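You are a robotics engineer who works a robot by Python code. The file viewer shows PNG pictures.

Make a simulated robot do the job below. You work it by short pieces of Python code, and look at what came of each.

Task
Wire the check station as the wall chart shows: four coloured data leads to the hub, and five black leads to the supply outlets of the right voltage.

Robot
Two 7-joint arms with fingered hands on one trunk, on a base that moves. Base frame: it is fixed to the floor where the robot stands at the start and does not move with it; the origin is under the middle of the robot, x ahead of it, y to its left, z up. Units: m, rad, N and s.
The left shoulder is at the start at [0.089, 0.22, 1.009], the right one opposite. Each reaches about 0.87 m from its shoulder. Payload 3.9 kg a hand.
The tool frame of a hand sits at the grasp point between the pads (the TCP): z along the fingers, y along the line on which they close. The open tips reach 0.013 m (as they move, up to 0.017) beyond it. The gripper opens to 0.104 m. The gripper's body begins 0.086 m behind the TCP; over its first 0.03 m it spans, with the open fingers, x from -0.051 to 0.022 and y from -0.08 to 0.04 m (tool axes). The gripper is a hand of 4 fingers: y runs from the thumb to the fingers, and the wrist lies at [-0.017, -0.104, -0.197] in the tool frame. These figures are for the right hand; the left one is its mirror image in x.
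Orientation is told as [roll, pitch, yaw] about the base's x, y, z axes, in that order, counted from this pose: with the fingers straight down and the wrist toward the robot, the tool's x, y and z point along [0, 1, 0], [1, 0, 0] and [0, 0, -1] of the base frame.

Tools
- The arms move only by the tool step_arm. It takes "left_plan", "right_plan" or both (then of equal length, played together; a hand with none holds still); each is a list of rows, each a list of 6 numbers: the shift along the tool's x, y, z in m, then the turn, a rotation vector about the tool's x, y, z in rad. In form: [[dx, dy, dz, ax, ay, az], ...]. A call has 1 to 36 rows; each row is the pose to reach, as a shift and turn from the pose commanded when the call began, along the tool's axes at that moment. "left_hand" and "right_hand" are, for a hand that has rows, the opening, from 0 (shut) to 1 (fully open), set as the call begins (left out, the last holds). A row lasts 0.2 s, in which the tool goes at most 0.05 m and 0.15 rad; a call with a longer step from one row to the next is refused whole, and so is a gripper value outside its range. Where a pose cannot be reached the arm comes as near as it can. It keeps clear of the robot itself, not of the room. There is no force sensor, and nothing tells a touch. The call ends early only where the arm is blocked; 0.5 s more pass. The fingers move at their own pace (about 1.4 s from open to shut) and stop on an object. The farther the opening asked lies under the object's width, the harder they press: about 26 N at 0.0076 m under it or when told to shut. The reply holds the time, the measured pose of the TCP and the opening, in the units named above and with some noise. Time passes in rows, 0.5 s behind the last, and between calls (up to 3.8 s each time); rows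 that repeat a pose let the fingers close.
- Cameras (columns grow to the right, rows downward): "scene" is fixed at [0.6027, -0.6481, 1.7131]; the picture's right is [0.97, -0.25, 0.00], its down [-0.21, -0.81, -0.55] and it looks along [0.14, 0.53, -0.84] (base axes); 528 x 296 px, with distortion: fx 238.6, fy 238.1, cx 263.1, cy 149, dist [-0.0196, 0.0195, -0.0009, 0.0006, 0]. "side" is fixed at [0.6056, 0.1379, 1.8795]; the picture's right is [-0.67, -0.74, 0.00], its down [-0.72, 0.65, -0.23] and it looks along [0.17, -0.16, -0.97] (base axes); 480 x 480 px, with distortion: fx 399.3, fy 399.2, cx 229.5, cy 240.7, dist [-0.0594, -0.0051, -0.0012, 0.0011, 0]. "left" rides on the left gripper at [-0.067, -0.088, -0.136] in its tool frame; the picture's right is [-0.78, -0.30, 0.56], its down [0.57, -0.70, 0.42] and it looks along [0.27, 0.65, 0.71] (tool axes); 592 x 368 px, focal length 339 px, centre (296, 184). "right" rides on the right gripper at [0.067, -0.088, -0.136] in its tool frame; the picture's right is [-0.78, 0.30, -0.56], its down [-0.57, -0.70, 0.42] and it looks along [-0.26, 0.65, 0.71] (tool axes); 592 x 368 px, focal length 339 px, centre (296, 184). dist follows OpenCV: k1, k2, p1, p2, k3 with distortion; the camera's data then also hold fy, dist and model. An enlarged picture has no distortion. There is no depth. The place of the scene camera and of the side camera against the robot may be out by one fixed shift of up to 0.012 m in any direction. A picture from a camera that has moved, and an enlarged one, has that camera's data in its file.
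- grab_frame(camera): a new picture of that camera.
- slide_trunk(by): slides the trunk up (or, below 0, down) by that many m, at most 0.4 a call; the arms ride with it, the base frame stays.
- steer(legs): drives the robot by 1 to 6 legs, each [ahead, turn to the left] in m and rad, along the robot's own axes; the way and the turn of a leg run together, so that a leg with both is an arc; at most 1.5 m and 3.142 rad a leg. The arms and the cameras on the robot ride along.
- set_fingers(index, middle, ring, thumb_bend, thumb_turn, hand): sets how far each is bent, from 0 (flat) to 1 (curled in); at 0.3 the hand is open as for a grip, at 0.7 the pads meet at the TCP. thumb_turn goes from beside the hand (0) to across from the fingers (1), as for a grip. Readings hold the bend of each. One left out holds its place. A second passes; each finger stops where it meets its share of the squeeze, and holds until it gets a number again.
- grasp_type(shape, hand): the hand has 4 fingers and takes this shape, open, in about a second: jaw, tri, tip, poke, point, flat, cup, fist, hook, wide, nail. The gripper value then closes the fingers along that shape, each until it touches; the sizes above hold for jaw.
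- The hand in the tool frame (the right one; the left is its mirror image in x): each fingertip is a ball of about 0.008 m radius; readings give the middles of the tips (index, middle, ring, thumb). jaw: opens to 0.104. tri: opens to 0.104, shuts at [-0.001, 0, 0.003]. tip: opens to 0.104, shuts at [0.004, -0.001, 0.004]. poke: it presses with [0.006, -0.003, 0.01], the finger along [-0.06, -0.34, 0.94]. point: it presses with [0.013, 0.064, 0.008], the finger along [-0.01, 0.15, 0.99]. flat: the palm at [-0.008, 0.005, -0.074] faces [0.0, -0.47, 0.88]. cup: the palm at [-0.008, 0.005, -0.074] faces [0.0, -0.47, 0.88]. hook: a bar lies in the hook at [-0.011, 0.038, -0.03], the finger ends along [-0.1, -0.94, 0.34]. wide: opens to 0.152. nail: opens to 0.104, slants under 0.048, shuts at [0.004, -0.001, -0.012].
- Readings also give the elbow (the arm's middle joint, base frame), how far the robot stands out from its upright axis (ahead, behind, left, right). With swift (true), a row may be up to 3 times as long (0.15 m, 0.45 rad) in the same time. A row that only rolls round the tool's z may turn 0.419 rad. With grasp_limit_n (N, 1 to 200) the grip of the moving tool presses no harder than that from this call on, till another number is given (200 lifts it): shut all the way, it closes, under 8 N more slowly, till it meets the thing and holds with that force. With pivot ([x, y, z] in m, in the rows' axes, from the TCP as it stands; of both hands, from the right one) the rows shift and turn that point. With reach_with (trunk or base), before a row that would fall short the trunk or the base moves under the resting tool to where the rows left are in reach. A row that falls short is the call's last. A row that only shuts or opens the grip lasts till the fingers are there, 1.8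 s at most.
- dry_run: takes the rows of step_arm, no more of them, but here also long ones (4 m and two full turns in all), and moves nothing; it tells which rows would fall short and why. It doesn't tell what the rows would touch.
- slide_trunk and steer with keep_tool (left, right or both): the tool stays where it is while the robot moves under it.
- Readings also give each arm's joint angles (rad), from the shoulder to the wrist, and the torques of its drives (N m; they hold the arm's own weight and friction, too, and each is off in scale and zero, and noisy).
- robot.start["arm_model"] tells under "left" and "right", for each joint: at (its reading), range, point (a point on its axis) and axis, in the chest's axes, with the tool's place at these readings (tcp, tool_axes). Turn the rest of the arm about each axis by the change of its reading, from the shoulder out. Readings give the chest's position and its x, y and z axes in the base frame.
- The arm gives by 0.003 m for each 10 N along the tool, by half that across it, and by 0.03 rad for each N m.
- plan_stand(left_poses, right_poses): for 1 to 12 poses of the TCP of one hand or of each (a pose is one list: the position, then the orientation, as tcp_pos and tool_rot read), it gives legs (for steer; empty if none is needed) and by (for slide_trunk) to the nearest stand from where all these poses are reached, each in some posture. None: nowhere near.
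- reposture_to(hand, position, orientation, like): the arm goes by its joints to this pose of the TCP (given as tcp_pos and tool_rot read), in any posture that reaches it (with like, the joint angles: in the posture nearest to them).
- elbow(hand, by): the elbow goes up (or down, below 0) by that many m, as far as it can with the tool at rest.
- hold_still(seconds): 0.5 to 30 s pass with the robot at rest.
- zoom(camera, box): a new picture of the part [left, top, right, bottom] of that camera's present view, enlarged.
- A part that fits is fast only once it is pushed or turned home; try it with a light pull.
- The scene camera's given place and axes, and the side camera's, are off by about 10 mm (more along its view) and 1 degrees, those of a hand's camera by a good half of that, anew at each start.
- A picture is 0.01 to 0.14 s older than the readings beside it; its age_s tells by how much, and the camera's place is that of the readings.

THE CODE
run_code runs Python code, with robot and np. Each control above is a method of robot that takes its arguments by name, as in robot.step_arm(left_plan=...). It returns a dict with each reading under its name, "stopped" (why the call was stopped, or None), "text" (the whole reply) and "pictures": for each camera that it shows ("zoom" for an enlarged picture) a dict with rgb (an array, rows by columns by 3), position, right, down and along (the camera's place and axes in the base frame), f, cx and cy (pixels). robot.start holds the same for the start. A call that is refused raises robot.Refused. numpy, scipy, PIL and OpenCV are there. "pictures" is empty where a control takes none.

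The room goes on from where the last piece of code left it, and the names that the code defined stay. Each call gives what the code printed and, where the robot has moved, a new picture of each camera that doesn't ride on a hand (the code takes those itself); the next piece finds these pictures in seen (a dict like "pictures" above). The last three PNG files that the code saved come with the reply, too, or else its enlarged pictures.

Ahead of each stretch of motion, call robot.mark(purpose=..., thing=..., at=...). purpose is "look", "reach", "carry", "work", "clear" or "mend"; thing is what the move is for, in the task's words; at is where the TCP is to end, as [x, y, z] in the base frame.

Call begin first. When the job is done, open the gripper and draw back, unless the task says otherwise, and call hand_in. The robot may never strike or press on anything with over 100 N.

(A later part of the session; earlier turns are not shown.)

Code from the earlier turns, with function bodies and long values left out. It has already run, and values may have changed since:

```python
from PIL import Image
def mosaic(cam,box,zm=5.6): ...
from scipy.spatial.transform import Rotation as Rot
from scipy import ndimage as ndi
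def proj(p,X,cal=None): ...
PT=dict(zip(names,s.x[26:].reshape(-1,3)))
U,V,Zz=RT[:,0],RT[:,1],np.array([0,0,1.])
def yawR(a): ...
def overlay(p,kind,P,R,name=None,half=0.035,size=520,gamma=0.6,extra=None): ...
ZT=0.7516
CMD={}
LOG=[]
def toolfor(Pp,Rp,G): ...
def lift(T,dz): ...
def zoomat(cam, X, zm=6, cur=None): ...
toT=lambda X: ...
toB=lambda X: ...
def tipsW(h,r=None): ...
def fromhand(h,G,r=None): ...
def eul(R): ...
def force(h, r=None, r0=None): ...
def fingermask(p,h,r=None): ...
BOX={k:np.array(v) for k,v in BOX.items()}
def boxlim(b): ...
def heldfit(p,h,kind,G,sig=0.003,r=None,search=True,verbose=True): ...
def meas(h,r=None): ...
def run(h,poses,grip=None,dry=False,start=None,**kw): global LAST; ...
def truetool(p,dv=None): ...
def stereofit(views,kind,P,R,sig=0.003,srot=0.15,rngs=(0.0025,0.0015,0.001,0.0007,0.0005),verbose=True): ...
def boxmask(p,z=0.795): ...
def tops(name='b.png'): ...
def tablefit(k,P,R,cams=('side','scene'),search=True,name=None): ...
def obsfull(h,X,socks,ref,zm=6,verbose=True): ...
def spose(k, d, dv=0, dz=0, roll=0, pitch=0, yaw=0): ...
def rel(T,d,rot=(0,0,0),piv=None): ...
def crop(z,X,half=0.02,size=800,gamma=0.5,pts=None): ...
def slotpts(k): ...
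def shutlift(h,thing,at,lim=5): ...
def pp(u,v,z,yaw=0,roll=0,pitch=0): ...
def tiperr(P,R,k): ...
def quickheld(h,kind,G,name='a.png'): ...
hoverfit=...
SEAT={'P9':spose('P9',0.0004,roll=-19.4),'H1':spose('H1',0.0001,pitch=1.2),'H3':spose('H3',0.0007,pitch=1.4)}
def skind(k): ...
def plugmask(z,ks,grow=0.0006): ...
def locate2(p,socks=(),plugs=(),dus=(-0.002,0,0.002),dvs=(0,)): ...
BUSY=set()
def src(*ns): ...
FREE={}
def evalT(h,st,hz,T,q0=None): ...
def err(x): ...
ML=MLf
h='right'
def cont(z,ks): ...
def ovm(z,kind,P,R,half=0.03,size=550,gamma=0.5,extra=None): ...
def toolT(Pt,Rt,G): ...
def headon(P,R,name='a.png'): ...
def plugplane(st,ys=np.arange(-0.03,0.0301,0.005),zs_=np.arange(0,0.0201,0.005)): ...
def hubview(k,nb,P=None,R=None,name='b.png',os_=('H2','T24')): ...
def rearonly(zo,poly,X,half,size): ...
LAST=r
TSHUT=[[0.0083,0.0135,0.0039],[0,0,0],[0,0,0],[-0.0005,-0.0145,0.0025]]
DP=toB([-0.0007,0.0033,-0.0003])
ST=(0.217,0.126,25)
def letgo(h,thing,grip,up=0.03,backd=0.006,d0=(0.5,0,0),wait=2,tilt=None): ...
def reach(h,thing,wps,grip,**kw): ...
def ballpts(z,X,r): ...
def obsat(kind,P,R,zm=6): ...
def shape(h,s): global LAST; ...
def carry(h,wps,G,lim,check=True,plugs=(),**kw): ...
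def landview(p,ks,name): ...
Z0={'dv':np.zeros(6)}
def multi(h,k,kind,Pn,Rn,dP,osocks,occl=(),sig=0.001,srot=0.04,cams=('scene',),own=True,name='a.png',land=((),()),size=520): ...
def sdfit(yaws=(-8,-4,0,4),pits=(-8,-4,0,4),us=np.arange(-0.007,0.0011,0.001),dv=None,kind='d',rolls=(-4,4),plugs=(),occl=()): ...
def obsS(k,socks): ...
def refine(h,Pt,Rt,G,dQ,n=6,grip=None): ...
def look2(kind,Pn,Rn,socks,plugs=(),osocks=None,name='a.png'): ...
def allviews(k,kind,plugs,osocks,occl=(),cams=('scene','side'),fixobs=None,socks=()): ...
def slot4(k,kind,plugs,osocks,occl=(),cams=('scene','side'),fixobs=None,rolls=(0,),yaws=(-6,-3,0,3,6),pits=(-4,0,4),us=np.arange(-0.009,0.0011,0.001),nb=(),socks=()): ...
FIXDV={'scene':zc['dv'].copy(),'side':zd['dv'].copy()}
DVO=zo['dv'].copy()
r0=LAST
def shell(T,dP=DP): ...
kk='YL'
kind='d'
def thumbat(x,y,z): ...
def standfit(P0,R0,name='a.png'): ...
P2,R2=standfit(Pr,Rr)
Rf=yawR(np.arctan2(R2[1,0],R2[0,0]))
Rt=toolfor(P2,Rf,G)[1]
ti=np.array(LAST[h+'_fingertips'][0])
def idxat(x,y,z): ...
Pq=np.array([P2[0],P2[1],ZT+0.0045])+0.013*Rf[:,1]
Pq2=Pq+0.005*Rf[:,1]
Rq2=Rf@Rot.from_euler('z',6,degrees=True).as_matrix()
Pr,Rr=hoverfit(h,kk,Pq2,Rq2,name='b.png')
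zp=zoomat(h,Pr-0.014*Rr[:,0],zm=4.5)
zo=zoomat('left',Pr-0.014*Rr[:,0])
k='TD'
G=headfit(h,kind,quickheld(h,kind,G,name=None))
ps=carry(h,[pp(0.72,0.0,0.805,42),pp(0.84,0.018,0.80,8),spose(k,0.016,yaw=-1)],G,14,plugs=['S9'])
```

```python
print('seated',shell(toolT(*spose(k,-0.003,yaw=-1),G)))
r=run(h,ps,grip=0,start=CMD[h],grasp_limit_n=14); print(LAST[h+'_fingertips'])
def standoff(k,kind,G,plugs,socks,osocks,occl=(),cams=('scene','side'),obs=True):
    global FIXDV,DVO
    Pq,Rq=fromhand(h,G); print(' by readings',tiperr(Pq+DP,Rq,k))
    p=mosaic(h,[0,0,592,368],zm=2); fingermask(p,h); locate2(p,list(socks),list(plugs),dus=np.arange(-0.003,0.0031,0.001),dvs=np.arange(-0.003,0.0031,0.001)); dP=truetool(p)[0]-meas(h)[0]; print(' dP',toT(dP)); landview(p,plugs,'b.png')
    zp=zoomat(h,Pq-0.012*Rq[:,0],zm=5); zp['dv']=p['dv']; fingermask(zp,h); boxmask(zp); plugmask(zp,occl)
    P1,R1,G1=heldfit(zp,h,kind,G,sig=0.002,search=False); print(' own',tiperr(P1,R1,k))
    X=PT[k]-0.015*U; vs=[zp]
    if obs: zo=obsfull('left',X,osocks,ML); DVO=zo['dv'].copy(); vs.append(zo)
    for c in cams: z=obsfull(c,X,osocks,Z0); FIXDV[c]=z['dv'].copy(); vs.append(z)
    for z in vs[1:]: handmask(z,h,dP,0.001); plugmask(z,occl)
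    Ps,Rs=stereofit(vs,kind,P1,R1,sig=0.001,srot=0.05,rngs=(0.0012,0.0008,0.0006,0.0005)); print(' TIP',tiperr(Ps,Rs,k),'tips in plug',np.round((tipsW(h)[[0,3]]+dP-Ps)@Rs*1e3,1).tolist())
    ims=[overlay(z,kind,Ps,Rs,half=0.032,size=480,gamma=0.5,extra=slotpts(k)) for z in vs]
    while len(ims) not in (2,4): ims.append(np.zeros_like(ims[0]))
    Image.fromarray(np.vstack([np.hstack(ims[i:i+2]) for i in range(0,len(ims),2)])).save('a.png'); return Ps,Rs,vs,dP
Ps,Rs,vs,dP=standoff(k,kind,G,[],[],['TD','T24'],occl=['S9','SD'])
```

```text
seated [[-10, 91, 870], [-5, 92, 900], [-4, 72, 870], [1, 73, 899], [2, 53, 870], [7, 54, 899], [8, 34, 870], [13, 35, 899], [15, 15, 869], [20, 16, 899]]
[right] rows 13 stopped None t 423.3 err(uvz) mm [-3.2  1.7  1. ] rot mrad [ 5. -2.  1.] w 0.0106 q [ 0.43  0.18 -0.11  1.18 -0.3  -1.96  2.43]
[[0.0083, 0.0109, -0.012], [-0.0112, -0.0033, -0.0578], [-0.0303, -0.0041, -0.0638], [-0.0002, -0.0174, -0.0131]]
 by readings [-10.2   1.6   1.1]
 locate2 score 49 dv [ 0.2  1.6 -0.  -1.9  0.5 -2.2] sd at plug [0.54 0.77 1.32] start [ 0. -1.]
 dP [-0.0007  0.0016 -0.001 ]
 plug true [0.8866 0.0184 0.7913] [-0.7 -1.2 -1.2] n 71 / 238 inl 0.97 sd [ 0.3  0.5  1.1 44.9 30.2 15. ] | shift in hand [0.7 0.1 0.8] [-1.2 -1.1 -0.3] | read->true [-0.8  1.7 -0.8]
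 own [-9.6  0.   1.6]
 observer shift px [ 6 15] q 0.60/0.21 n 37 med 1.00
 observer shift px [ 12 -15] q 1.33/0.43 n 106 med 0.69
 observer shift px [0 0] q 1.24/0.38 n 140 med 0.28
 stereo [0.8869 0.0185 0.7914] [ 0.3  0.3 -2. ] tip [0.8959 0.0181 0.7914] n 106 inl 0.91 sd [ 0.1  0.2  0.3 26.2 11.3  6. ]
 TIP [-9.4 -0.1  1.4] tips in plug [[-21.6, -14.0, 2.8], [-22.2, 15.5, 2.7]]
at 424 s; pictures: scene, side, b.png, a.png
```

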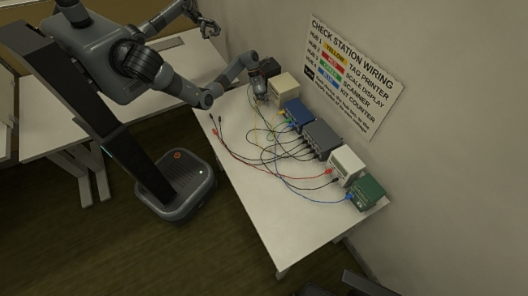

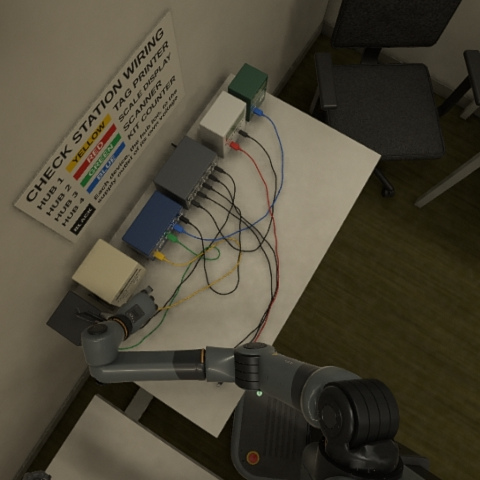

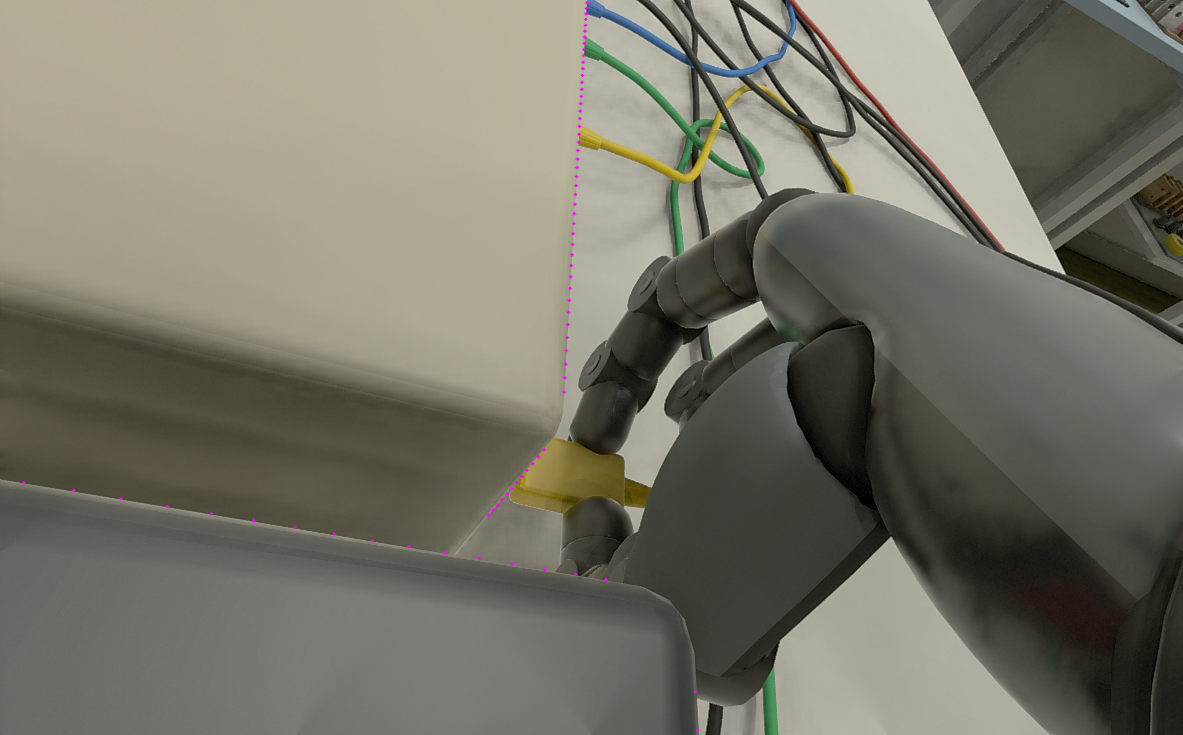

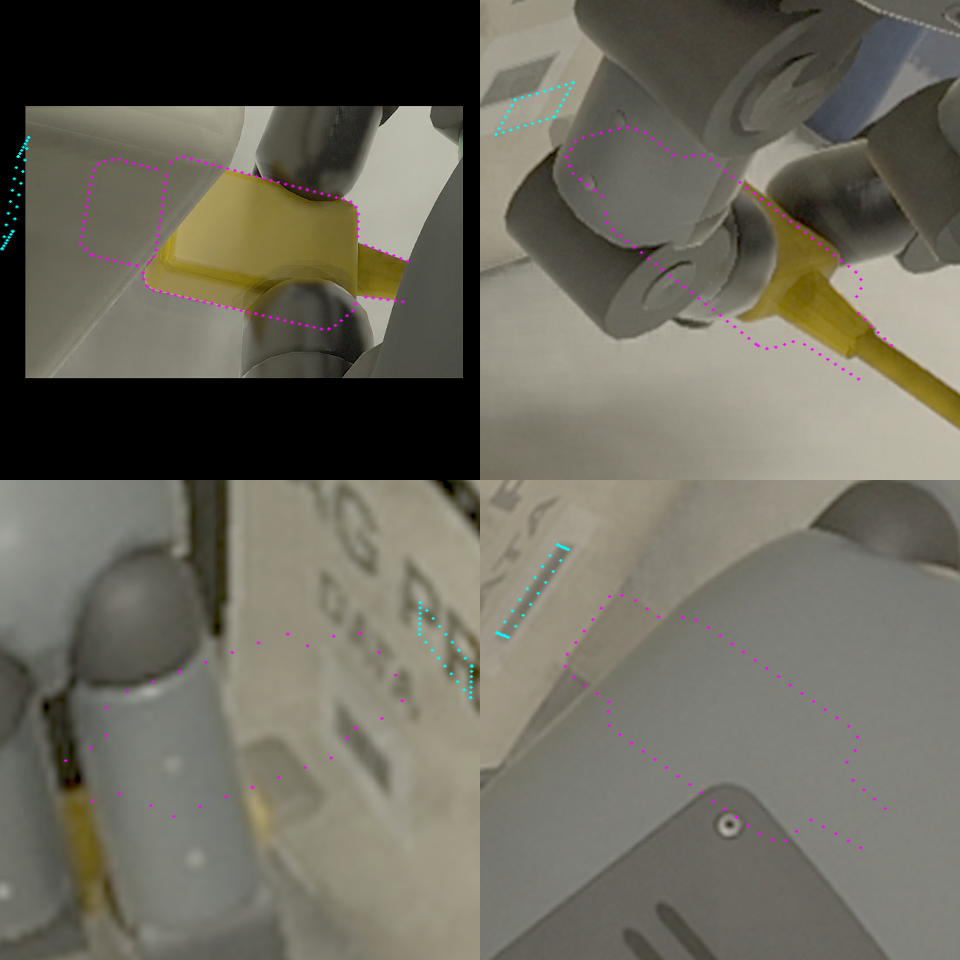

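```python
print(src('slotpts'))
def slotlocate(z,dv0,k,rng=8,verbose=True):
    z['dv']=dv0.copy(); g=ndi.gaussian_filter(z['rgb'].astype(float).mean(2),0.8); S=slotpts(k); c=PT[k]
    d=S-c; dv_=d@V; dz_=d@Zz
    if skind(k)=='d':
        hv,hz=np.abs(dv_).max(),np.abs(dz_).max(); n=np.where((np.abs(dv_)>hv-1e-5)[:,None],np.sign(dv_)[:,None]*V,np.sign(dz_)[:,None]*Zz)
    else: n=d/np.linalg.norm(d,axis=1)[:,None]
    a=proj(z,S-0.0007*n); b=proj(z,S+0.0007*n); q=proj(z,S); ok=np.ones(len(S),bool)
    if 'mask' in z: ok=~z['mask'][np.clip(q[:,1].round().astype(int),0,g.shape[0]-1),np.clip(q[:,0].round().astype(int),0,g.shape[1]-1)]
    if ok.sum()<8: ok[:]=True
    st=np.arange(-rng,rng+0.01,0.25); best=None
    for sx in st:
        for sy in st:
            s=np.clip(ndi.map_coordinates(g,[b[ok,1]+sy,b[ok,0]+sx],order=1)-ndi.map_coordinates(g,[a[ok,1]+sy,a[ok,0]+sx],order=1),-5,40).mean()
            if best is None or s>best[0]: best=(s,sx,sy)
    z['dv'][3]+=best[2]/z['f']; z['dv'][4]-=best[1]/z['f']
    if verbose: print(' slot',z['cam'],np.round(best,2),ok.sum())
zp,zo,zc,zd=vs
for z,d0,rg in((zo,ML['dv'],8),(zc,np.zeros(6),3),(zd,np.zeros(6),3)):
    z.pop('mask',None); slotlocate(z,d0,k,rg); handmask(z,h,dP,0.0005); plugmask(z,['S9','SD'])
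DVO=zo['dv'].copy(); FIXDV={'scene':zc['dv'].copy(),'side':zd['dv'].copy()}
Pt,Rt=stereofit([zo,zc,zd],kind,Ps,Rs,sig=0.0015,srot=0.015,rngs=(0.0015,0.001,0.0006,0.0005)); print(tiperr(Pt,Rt,k))
Ps2,Rs2=stereofit(vs,kind,Pt,Rt,sig=0.001,srot=0.05,rngs=(0.0012,0.0008,0.0006,0.0005)); print(tiperr(Ps2,Rs2,k))
Image.fromarray(np.vstack([np.hstack([overlay(z,kind,Pt,Rt,half=0.035,size=500,gamma=0.6,extra=slotpts(k)) for z in zz]) for zz in((zp,zo),(zc,zd))])).save('a.png')
```

```text
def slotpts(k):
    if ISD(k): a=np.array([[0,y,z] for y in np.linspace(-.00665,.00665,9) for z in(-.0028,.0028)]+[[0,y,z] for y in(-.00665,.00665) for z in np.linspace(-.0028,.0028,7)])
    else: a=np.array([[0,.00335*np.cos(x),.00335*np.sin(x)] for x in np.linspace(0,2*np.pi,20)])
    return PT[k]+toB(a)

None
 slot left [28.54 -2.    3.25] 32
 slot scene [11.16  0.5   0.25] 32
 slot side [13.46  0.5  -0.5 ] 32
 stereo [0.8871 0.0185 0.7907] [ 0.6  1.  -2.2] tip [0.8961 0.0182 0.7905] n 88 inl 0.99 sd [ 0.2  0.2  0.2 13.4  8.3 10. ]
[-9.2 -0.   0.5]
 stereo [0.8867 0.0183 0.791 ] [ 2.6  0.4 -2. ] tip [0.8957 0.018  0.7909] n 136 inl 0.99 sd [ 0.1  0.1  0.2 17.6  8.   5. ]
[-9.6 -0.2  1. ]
at 424 s; pictures: a.png
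```

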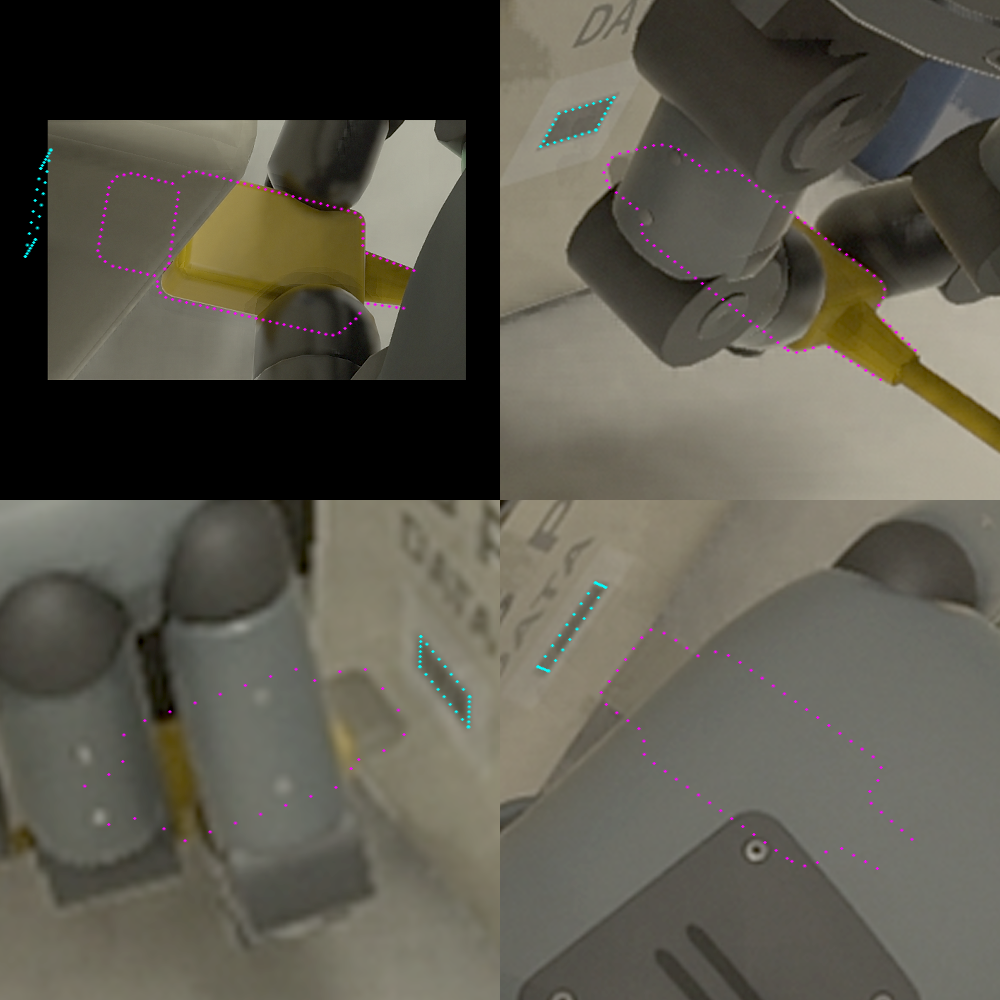

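```python
Tseat=toolT(*spose(k,-0.0035,yaw=-3),G)
def intool(T,X): return (toB(X)-T[0]-DP)@T[1]
E={'S vert':np.array([[0.9066,0.0803,z] for z in np.arange(0.84,0.8991,0.01)]+[[0.9066,0.0803,0.898]]),'S top':np.array([[0.9066,v,0.8988] for v in (0.085,0.095,0.105,0.12)]),
   'T top':np.array([[0.9066,v,0.8738] for v in (0.02,0.03,0.04,0.05,0.055)]),'T vert':np.array([[0.9066,0.0556,z] for z in (0.84,0.85,0.86,0.87)])}
refs=[r_ for r_ in LOG if abs(r_['clock']-404.3)<0.1 or abs(r_['clock']-374.2)<0.1 or abs(r_['clock']-386.6)<0.1 or abs(r_['clock']-376.6)<0.1]
lo,hi=boxlim(BOX['S'])
for nm,X in E.items():
    Q=intool(Tseat,X)
    for q in Q:
        o=[]
        for r_ in refs:
            T=meas(h,r_); w=toT(T[0]+DP+T[1]@q); o.append(np.round(np.min(np.r_[w-lo,hi-w])*1e3,1))
        print(nm,np.round(q*1e3).astype(int),o)
X=toB([0.9,0.07,0.87]); zs=[zoomat(c,X,zm=5) for c in('scene','side')]
Image.fromarray(np.hstack([crop(z,X,0.09,650,gamma=0.5) for z in zs])).save('a.png'); print([r_['clock'] for r_ in refs])
```

```text
S vert [ 10 -66 -58] [np.float64(-35.7), np.float64(-35.5), np.float64(-39.0), np.float64(2.7)]
S vert [ 11 -66 -68] [np.float64(-35.2), np.float64(-35.1), np.float64(-38.9), np.float64(0.0)]
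S vert [ 13 -66 -77] [np.float64(-34.7), np.float64(-34.7), np.float64(-38.8), np.float64(-2.7)]
S vert [ 15 -66 -87] [np.float64(-34.2), np.float64(-34.3), np.float64(-38.6), np.float64(-5.3)]
S vert [ 17 -66 -97] [np.float64(-33.7), np.float64(-33.9), np.float64(-38.5), np.float64(-8.0)]
S vert [  18  -66 -107] [np.float64(-33.1), np.float64(-33.5), np.float64(-38.4), np.float64(-16.3)]
S vert [  20  -66 -115] [np.float64(-32.7), np.float64(-33.2), np.float64(-38.3), np.float64(-24.0)]
S top [  18  -71 -116] [np.float64(-37.4), np.float64(-37.8), np.float64(-43.0), np.float64(-25.5)]
S top [  15  -80 -116] [np.float64(-47.4), np.float64(-47.8), np.float64(-53.0), np.float64(-26.9)]
S top [  12  -89 -117] [np.float64(-57.3), np.float64(-57.8), np.float64(-63.0), np.float64(-28.4)]
S top [   6 -104 -118] [np.float64(-72.3), np.float64(-72.7), np.float64(-78.0), np.float64(-30.7)]
T top [ 36  -9 -88] [np.float64(2.7), np.float64(6.1), np.float64(-25.3), np.float64(-23.4)]
T top [ 32 -19 -89] [np.float64(3.1), np.float64(5.5), np.float64(-25.1), np.float64(-20.5)]
T top [ 29 -28 -89] [np.float64(3.6), np.float64(5.0), np.float64(-24.8), np.float64(-17.7)]
T top [ 26 -38 -90] [np.float64(-3.7), np.float64(-3.9), np.float64(-24.5), np.float64(-14.9)]
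T top [ 24 -42 -90] [np.float64(-8.7), np.float64(-8.9), np.float64(-24.4), np.float64(-13.5)]
T vert [ 18 -42 -57] [np.float64(-11.1), np.float64(-10.8), np.float64(-15.5), np.float64(-4.3)]
T vert [ 20 -43 -66] [np.float64(-10.5), np.float64(-10.4), np.float64(-18.1), np.float64(-7.0)]
T vert [ 21 -43 -76] [np.float64(-10.0), np.float64(-10.0), np.float64(-20.7), np.float64(-9.6)]
T vert [ 23 -43 -86] [np.float64(-9.5), np.float64(-9.6), np.float64(-23.4), np.float64(-12.3)]
[374.2, 376.6, 386.6, 404.3]
at 424 s; pictures: a.png
```

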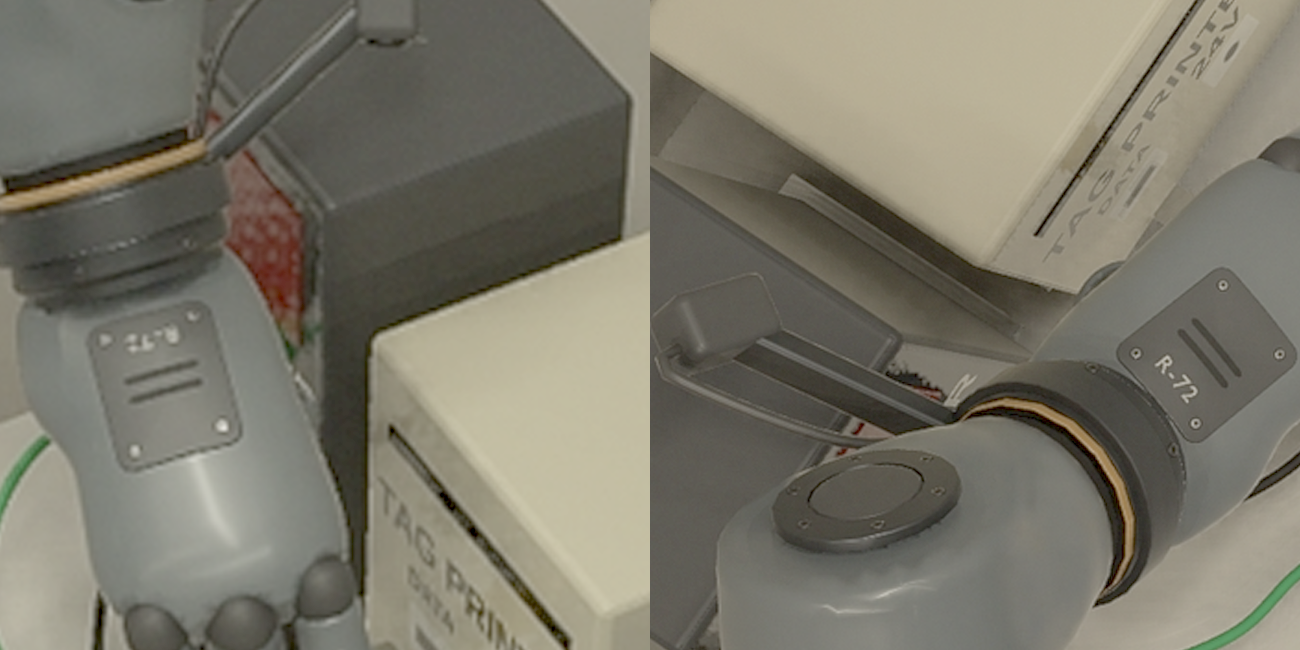

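```python
def enter2(h,k,Pe,Re,thing,depth=4.0,stop=2.0):
    global r0
    M0=meas(h); e=tiperr(Pe,Re,k); C0=CMD[h]; a=-e[0]-stop
    robot.mark(purpose='work',thing=thing,at=[float(x) for x in rel(C0,[a+stop+9,-e[1],-e[2]])[0]])
    r0=LAST
    run(h,[rel(C0,[0.35*a,-0.8*e[1],-0.8*e[2]]),rel(C0,[0.8*a,-e[1],-e[2]]),rel(C0,[a,-e[1],-e[2]])],start=C0)
    def now():
        M1=meas(h); Rd=M1[1]@M0[1].T; return M1[0]+Rd@(Pe-M0[0]),Rd@Re
    e=tiperr(*now(),k); print(' at mouth',e); C0=CMD[h]; a=max(-e[0],0.5); r0=LAST
    r=run(h,[rel(C0,[0.3*a,-e[1],-e[2]]),rel(C0,[a+0.3*depth,-e[1],-e[2]]),rel(C0,[a+depth,-e[1],-e[2]])],start=C0)
    P,R=now(); print(' F',force(h,r,r0),'by readings',tiperr(P,R,k),eul(R)); return P,R
Pe=(Ps2+Pt)/2; Re=Rt
Pn,Rn=enter2(h,k,Pe,Re,'yellow lead into the tag printer data socket',depth=4.0)
Pn,Rn=slot4(k,kind,[],['TD'],fixobs=DVO,rolls=(1,),occl=['S9','SD'])
```

```text
[right] rows 3 stopped None t 424.6 err(uvz) mm [-2.7 -1.1  1.6] rot mrad [ 4. -3.  1.] w 0.0106 q [ 0.45  0.19 -0.1   1.14 -0.3  -1.94  2.43]
 at mouth [-1.5 -2.7  0.6]
[right] rows 3 stopped None t 425.6 err(uvz) mm [-4.1  0.2  1.3] rot mrad [ 6. -1.  1.] w 0.0102 q [ 0.47  0.19 -0.1   1.1  -0.29 -1.93  2.43]
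 F [3.6 1.3 0.7] by readings [ 2.6  1.3 -0.3] [ 0.6  1.1 -2.2]
 locate2 score 40 dv [ 0.4  2.4 -0.4 -2.1  0.5 -1.7] sd at plug [0.66 0.72 1.05] start [ 0. -1.]
  cand [-7.9 -0.1 -0.6] [ 3.2 -2.7  2.3] 59 0.92 score 2.57
  cand [-6.9  1.2  0.1] [ 2.1  0.8 -4.8] 101 0.99 score 3.40
  cand [-7.   1.2  0.1] [ 2.1  0.8 -4.9] 104 0.98 score 3.38
 dP [-1.   2.5 -0.8] tip [ 2.   0.5 -0. ] tips in plug [[-20.8, -13.5, 3.6], [-23.5, 14.9, 2.8]] to socket [[-28.7, -10.6, 3.5], [-29.0, 17.9, 3.7]] ['S cam 8.3', 'T t1.0 12.7']
at 426 s; pictures: scene, side, a.png
```

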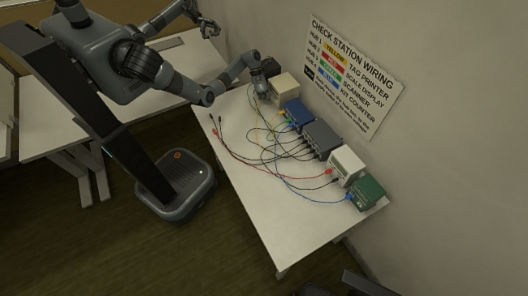

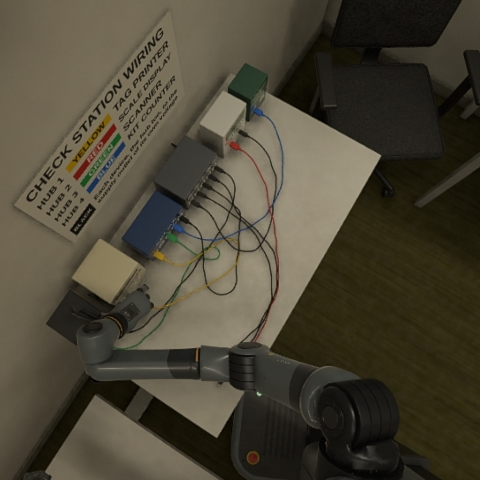

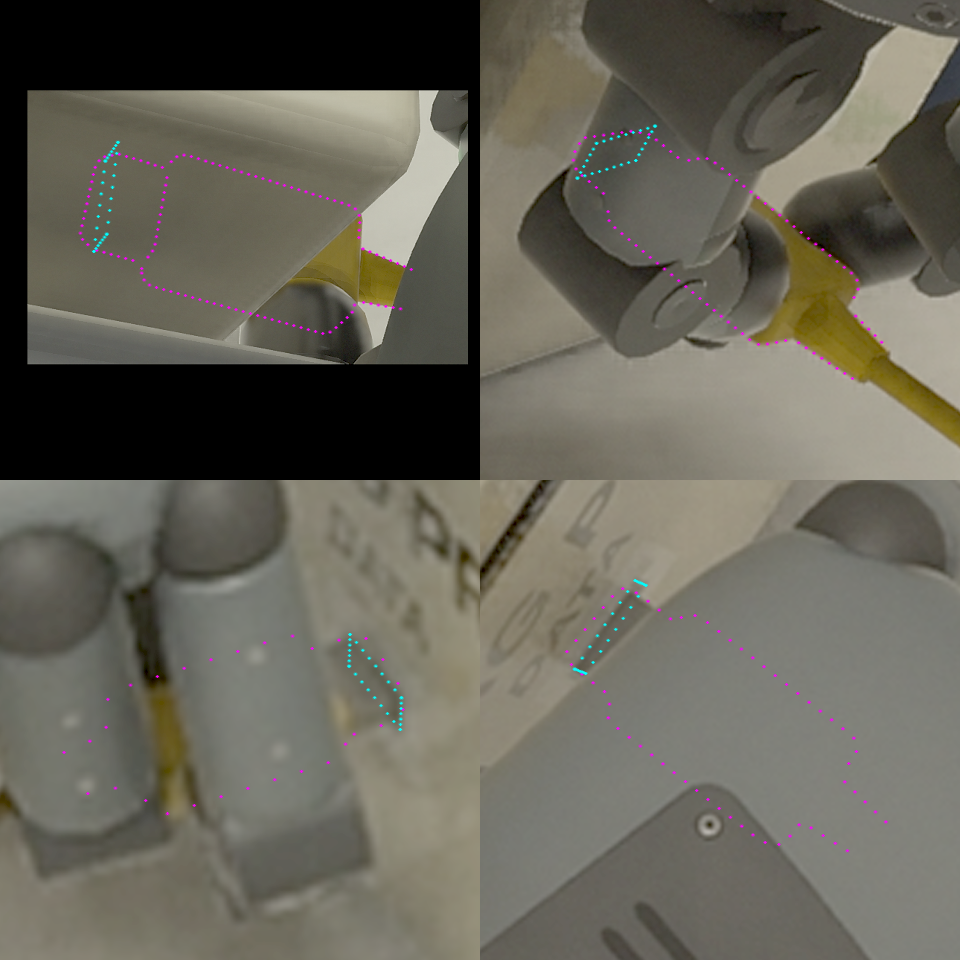

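```python
r=press2(h,du=9,dv0=-0.6,dv=0,dz0=0,dz=0.8,yaw=0,lim=26,fs=(0.1,0.4,0.72,1))
Pn,Rn=slot4(k,kind,[],['TD'],fixobs=DVO,rolls=(1,),occl=['S9','SD'],us=np.arange(-0.008,0.0011,0.001))
```

```text
[right] rows 4 stopped None t 427.0 err(uvz) mm [-6.3 -0.7  0.2] rot mrad [ 4. -1.  1.] w 0.0093 q [ 0.5   0.19 -0.1   1.06 -0.28 -1.91  2.43]
 F [11.   0.6  0.6] tips [[0.884  0.0032 0.7931]
 [0.8836 0.031  0.7933]] [0.008, 0.0113, -0.0112] [-0.0008, -0.015, -0.0126]
 locate2 score 40 dv [ 0.5  2.7 -0.9 -2.2  0.7 -1.3] sd at plug [0.66 0.62 0.86] start [0. 0.]
  cand [ 0.3 -0.2 -0.1] [ 3.1 -1.5 -1. ] 63 1.0 score 2.14
  cand [ 0.9 -0.4 -0.4] [ 3.4 -2.6  1.8] 52 0.92 score 2.15
  cand [-0.5  0.5  0. ] [ 1.1  0.6 -4. ] 62 0.95 score 1.82
 dP [-1.1  3.1 -0.6] tip [ 9.8 -0.1  0. ] tips in plug [[-23.4, -10.5, 4.7], [-23.0, 17.2, 3.2]] to socket [[-22.4, -11.9, 2.6], [-22.8, 15.9, 2.8]] ['S cam 8.1', 'T t1.0 6.4']
at 427 s; pictures: scene, side, a.png
```

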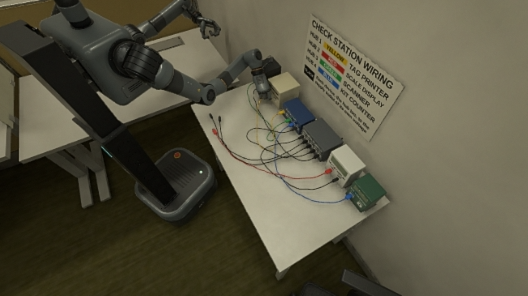

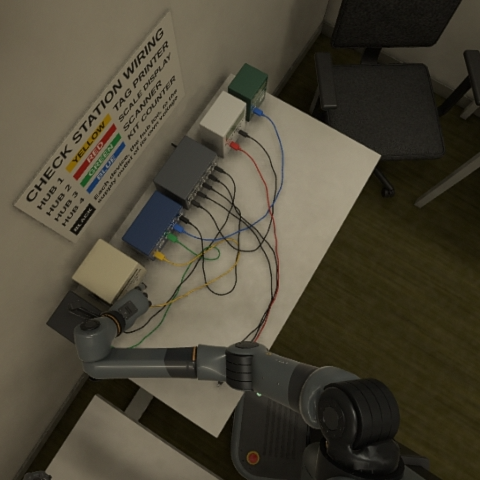

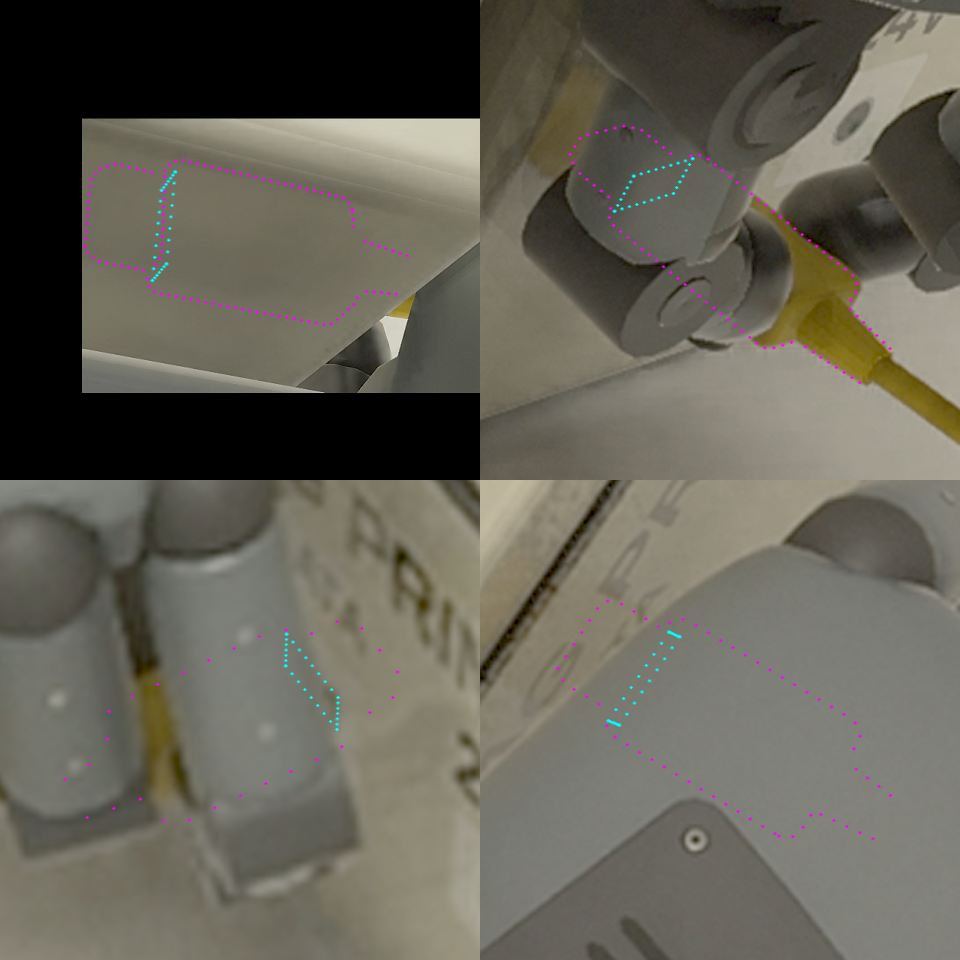

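```python
r=press2(h,du=4.5,dv0=0,dv=0.3,dz0=0,dz=0.2,yaw=0,lim=26,fs=(0.45,1))
Pn,Rn=slot4(k,kind,[],['TD'],fixobs=DVO,rolls=(1,),occl=['S9','SD'],us=np.arange(-0.002,0.0011,0.001),yaws=(-4,-2,0,2),pits=(-2,0,2))
```

```text
[right] rows 2 stopped None t 427.9 err(uvz) mm [-8.  -1.5  2.4] rot mrad [5. 3. 0.] w 0.0086 q [ 0.51  0.2  -0.1   1.04 -0.28 -1.91  2.43]
 F [16.3  3.3  2.9] tips [[0.8869 0.0027 0.7955]
 [0.8836 0.031  0.7957]] [0.008, 0.0113, -0.0112] [-0.0036, -0.0146, -0.0131]
 locate2 score 38 dv [-0.7  3.  -1.1 -1.1  1.1 -0.5] sd at plug [1.12 0.95 1.45] start [2. 0.]
  cand [ 1.2 -0.  -0.1] [ 1.1  0.5 -0.8] 61 0.98 score 1.82
  cand [ 0.3  0.8 -0.1] [ 0.   3.  -4.2] 66 0.97 score 1.86
  cand [0.4 0.7 0. ] [ 0.2  2.8 -4.2] 62 0.95 score 1.83
 dP [ 0.   3.3 -1. ] tip [ 9.3  0.1 -0.5] tips in plug [[-17.9, -14.3, 3.7], [-23.3, 13.7, 3.6]] to socket [[-18.4, -12.2, 4.5], [-21.6, 16.1, 4.8]] ['S cam 9.9', 'T t1.0 5.2']
at 428 s; pictures: scene, side, a.png
```

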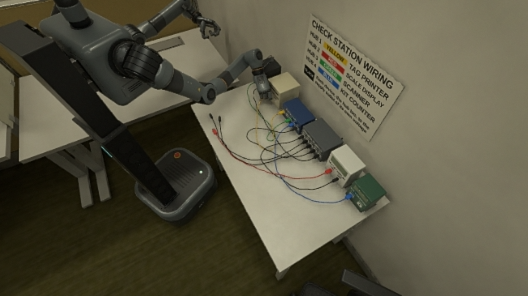

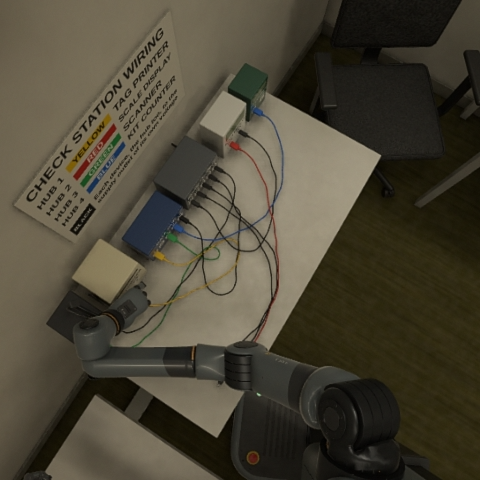

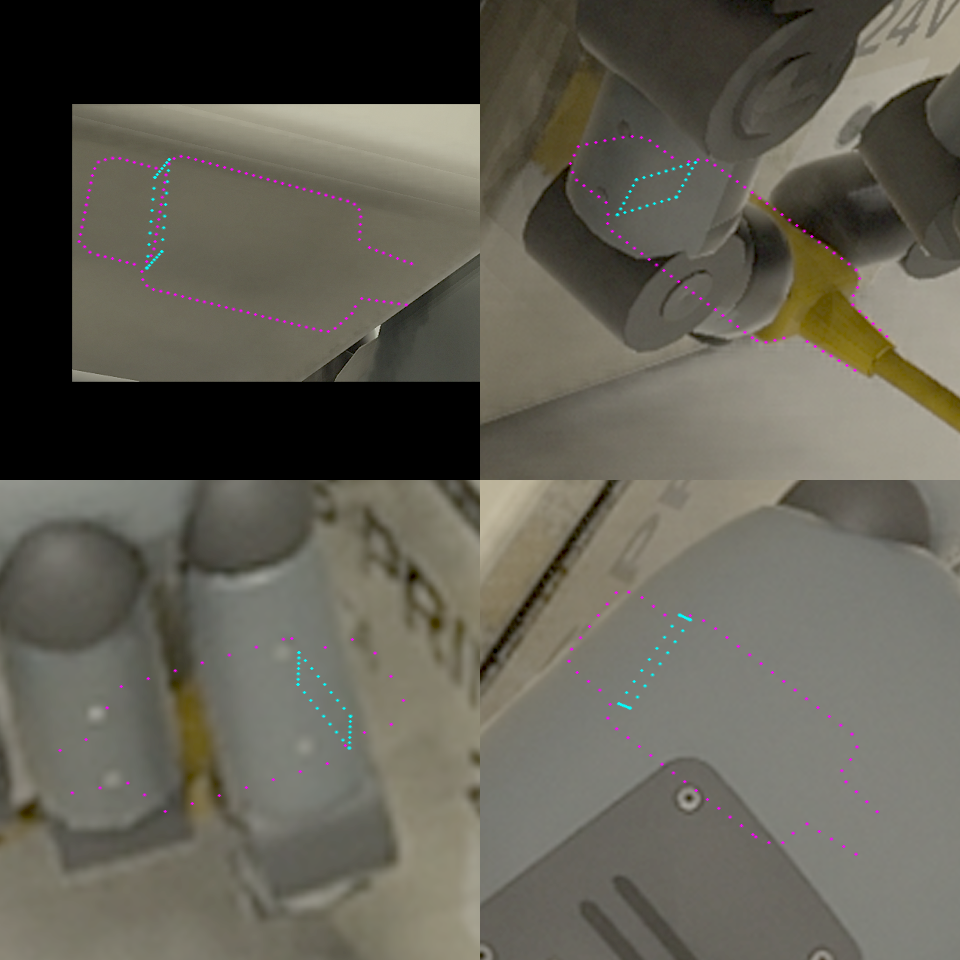

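```python
r=pull2(h,back=9.5,dv=-1,dz=0,yaw=0)
SEAT[k]=spose(k,0)
tops('b.png')
X=toB([0.575,0.03,0.755]); zs=[zoomat(c,X,zm=4) for c in ('scene','left')]; zs[1]['dv']=ML['dv'].copy()
Image.fromarray(np.hstack([crop(z,X,0.09,650,gamma=0.6) for z in zs])).save('a.png')
```

```text
[right] rows 3 stopped None t 428.7 err(uvz) mm [-0.5  0.5  0.2] rot mrad [ 7. -4.  4.] w 0.0086 q [ 0.49  0.19 -0.1   1.09 -0.29 -1.92  2.43]
 F [-3.1 -0.1  2.6] [[0.8853 0.0046 0.7928]
 [0.8848 0.0326 0.7946]]
at 429 s; pictures: scene, side, b.png, a.png
```

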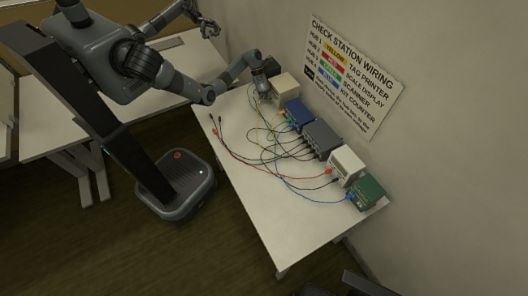

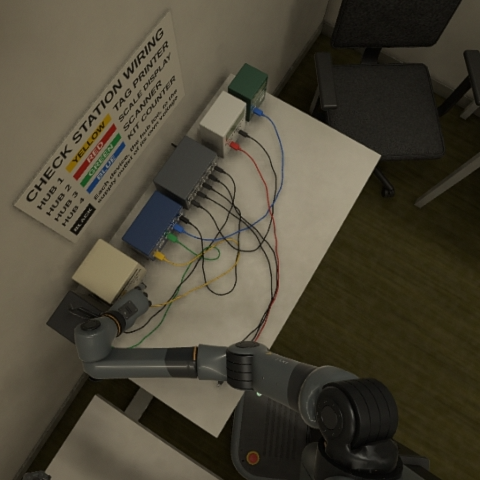

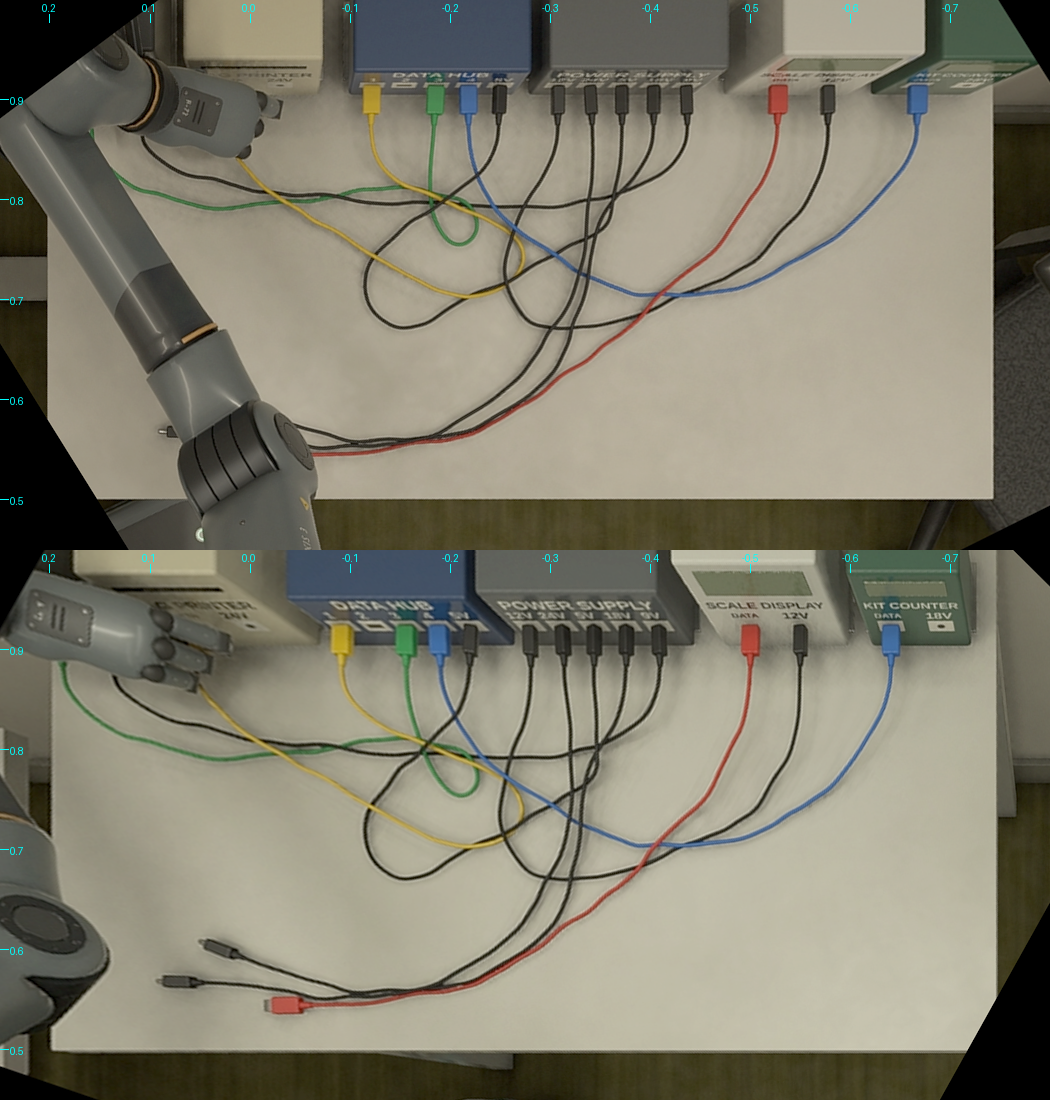

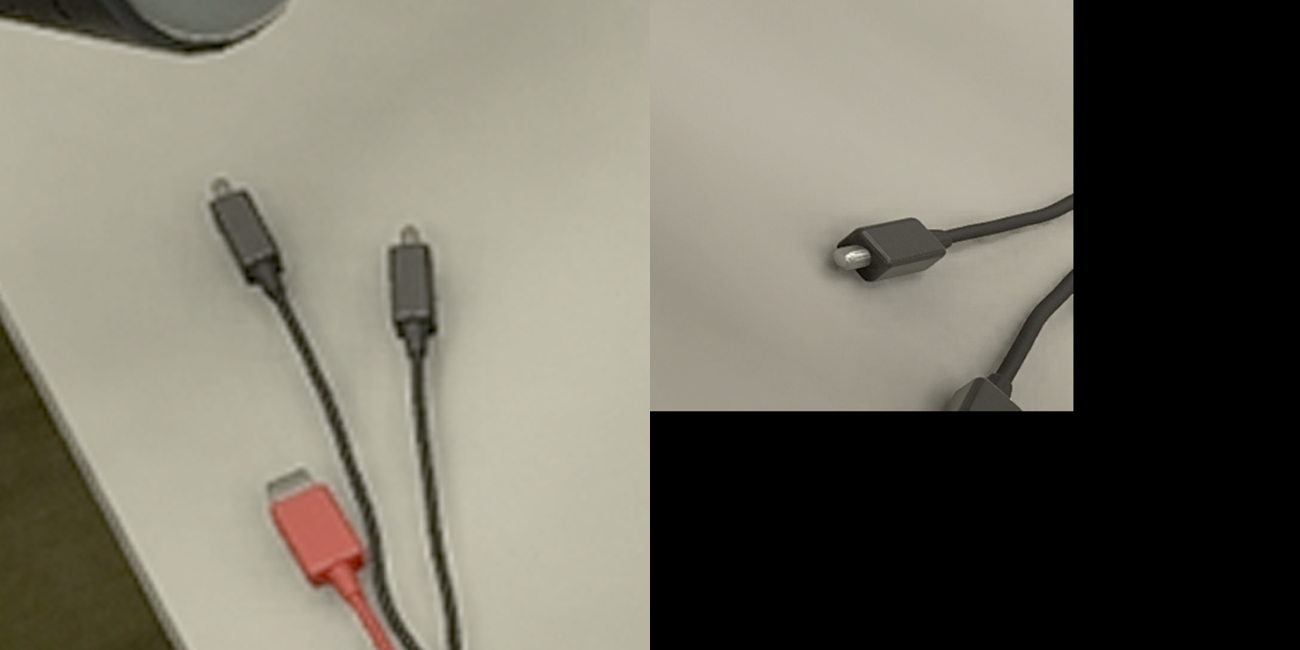

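```python
X=toB([0.565,-0.15,0.753]); zs=[zoomat(c,X,zm=6) for c in ('side','scene')]
Image.fromarray(np.hstack([crop(z,X,0.10,750,gamma=0.45) for z in zs])).save('b.png')
kk='K5L'; PK,RK=tablefit(kk,*FREE[kk],cams=('scene','side'),name='a.png')
q0=np.array(LAST['right_joint angles'])
for al in (16,22):
    G=tipframe(h,'k',al=al,yaw=22,back=0.0225,r=0.0093); print(al)
    for nm,T in (('pick',toolfor(PK,RK,G)),('lift',lift(toolfor(PK,RK,G),0.04)),('T24 off',toolT(*spose('T24',0.015,roll=6,yaw=-1.5),G)),('T24 in',toolT(*spose('T24',-0.006,roll=6,yaw=-7),G))):
        q,e,m,el=evalT('right',ST,1.22,T,q0); print('  %-7s e %.4f m %.2f j%d'%(nm,e,m.min(),m.argmin()+1),np.round(q,2),np.round(el,2),room(h,T,DP,tips=TSHUT,shape='tip',plugs=['TD']))
    print(shell(T))
    print(run(h,[lift(CMD[h],0.03),lift(toolfor(PK,RK,G),0.07),lift(toolfor(PK,RK,G),0.03),toolfor(PK,RK,G)],dry=True,start=CMD[h])['text'][:400])
```

```text
K5L on table [0.5687 0.0834 0.7557] [ 0.1  0.  88.6] 79 / 161 inl 0.99
16
  pick    e 0.0000 m 0.23 j4 [-0.72  0.64 -0.66  2.28 -0.57 -1.14  1.82] [ 0.27 -0.25  1.03] []
  lift    e 0.0000 m 0.10 j4 [-0.76  0.61 -0.64  2.41 -0.56 -1.21  1.72] [ 0.26 -0.25  1.04] []
  T24 off e 0.0000 m 0.19 j6 [ 0.37 -0.01  0.29  1.36 -0.58 -1.81  2.24] [0.49 0.01 0.96] []
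  T24 in  e 0.0000 m 0.21 j6 [ 0.49 -0.01  0.38  1.2  -0.62 -1.8   2.32] [0.52 0.03 0.98] ['T t1.0 2.8', 'TD t0.2 body 11.2 boot 20.9 cord 27.9']
[[-11, 28, 899], [-2, 26, 928], [-1, 10, 895], [7, 8, 924], [8, -7, 891], [17, -9, 920], [17, -24, 887], [26, -26, 916], [27, -41, 883], [35, -43, 912]]
every row is in reach
right fingertips at the last pose, as now bent (base frame): [[0.541, 0.209, 0.774], [0.529, 0.179, 0.815], [0.525, 0.16, 0.816], [0.515, 0.204, 0.776]]
22
  pick    e 0.0000 m 0.23 j4 [-0.76  0.69 -0.62  2.29 -0.54 -0.99  1.9 ] [ 0.27 -0.26  1.05] []
  lift    e 0.0000 m 0.09 j4 [-0.81  0.69 -0.6   2.42 -0.51 -1.07  1.82] [ 0.26 -0.27  1.06] []
  T24 off e 0.0000 m 0.25 j6 [ 0.29 -0.01  0.23  1.44 -0.56 -1.75  2.32] [0.48 0.   0.95] []
  T24 in  e 0.0000 m 0.26 j6 [ 0.41 -0.02  0.31  1.29 -0.61 -1.75  2.4 ] [0.5  0.02 0.97] ['T t0.0 3.1', 'TD t0.2 body 11.2 boot 20.5 cord 27.3']
[[0, 29, 901], [11, 27, 928], [9, 11, 896], [20, 10, 923], [18, -6, 891], [29, -7, 919], [27, -23, 886], [39, -24, 914], [36, -40, 882], [48, -42, 909]]
every row is in reach
right fingertips at the last pose, as now bent (base frame): [[0.542, 0.207, 0.773], [0.53, 0.174, 0.812], [0.527, 0.154, 0.811], [0.515, 0.202, 0.776]]
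at 429 s; pictures: scene, side, b.png, a.png
```

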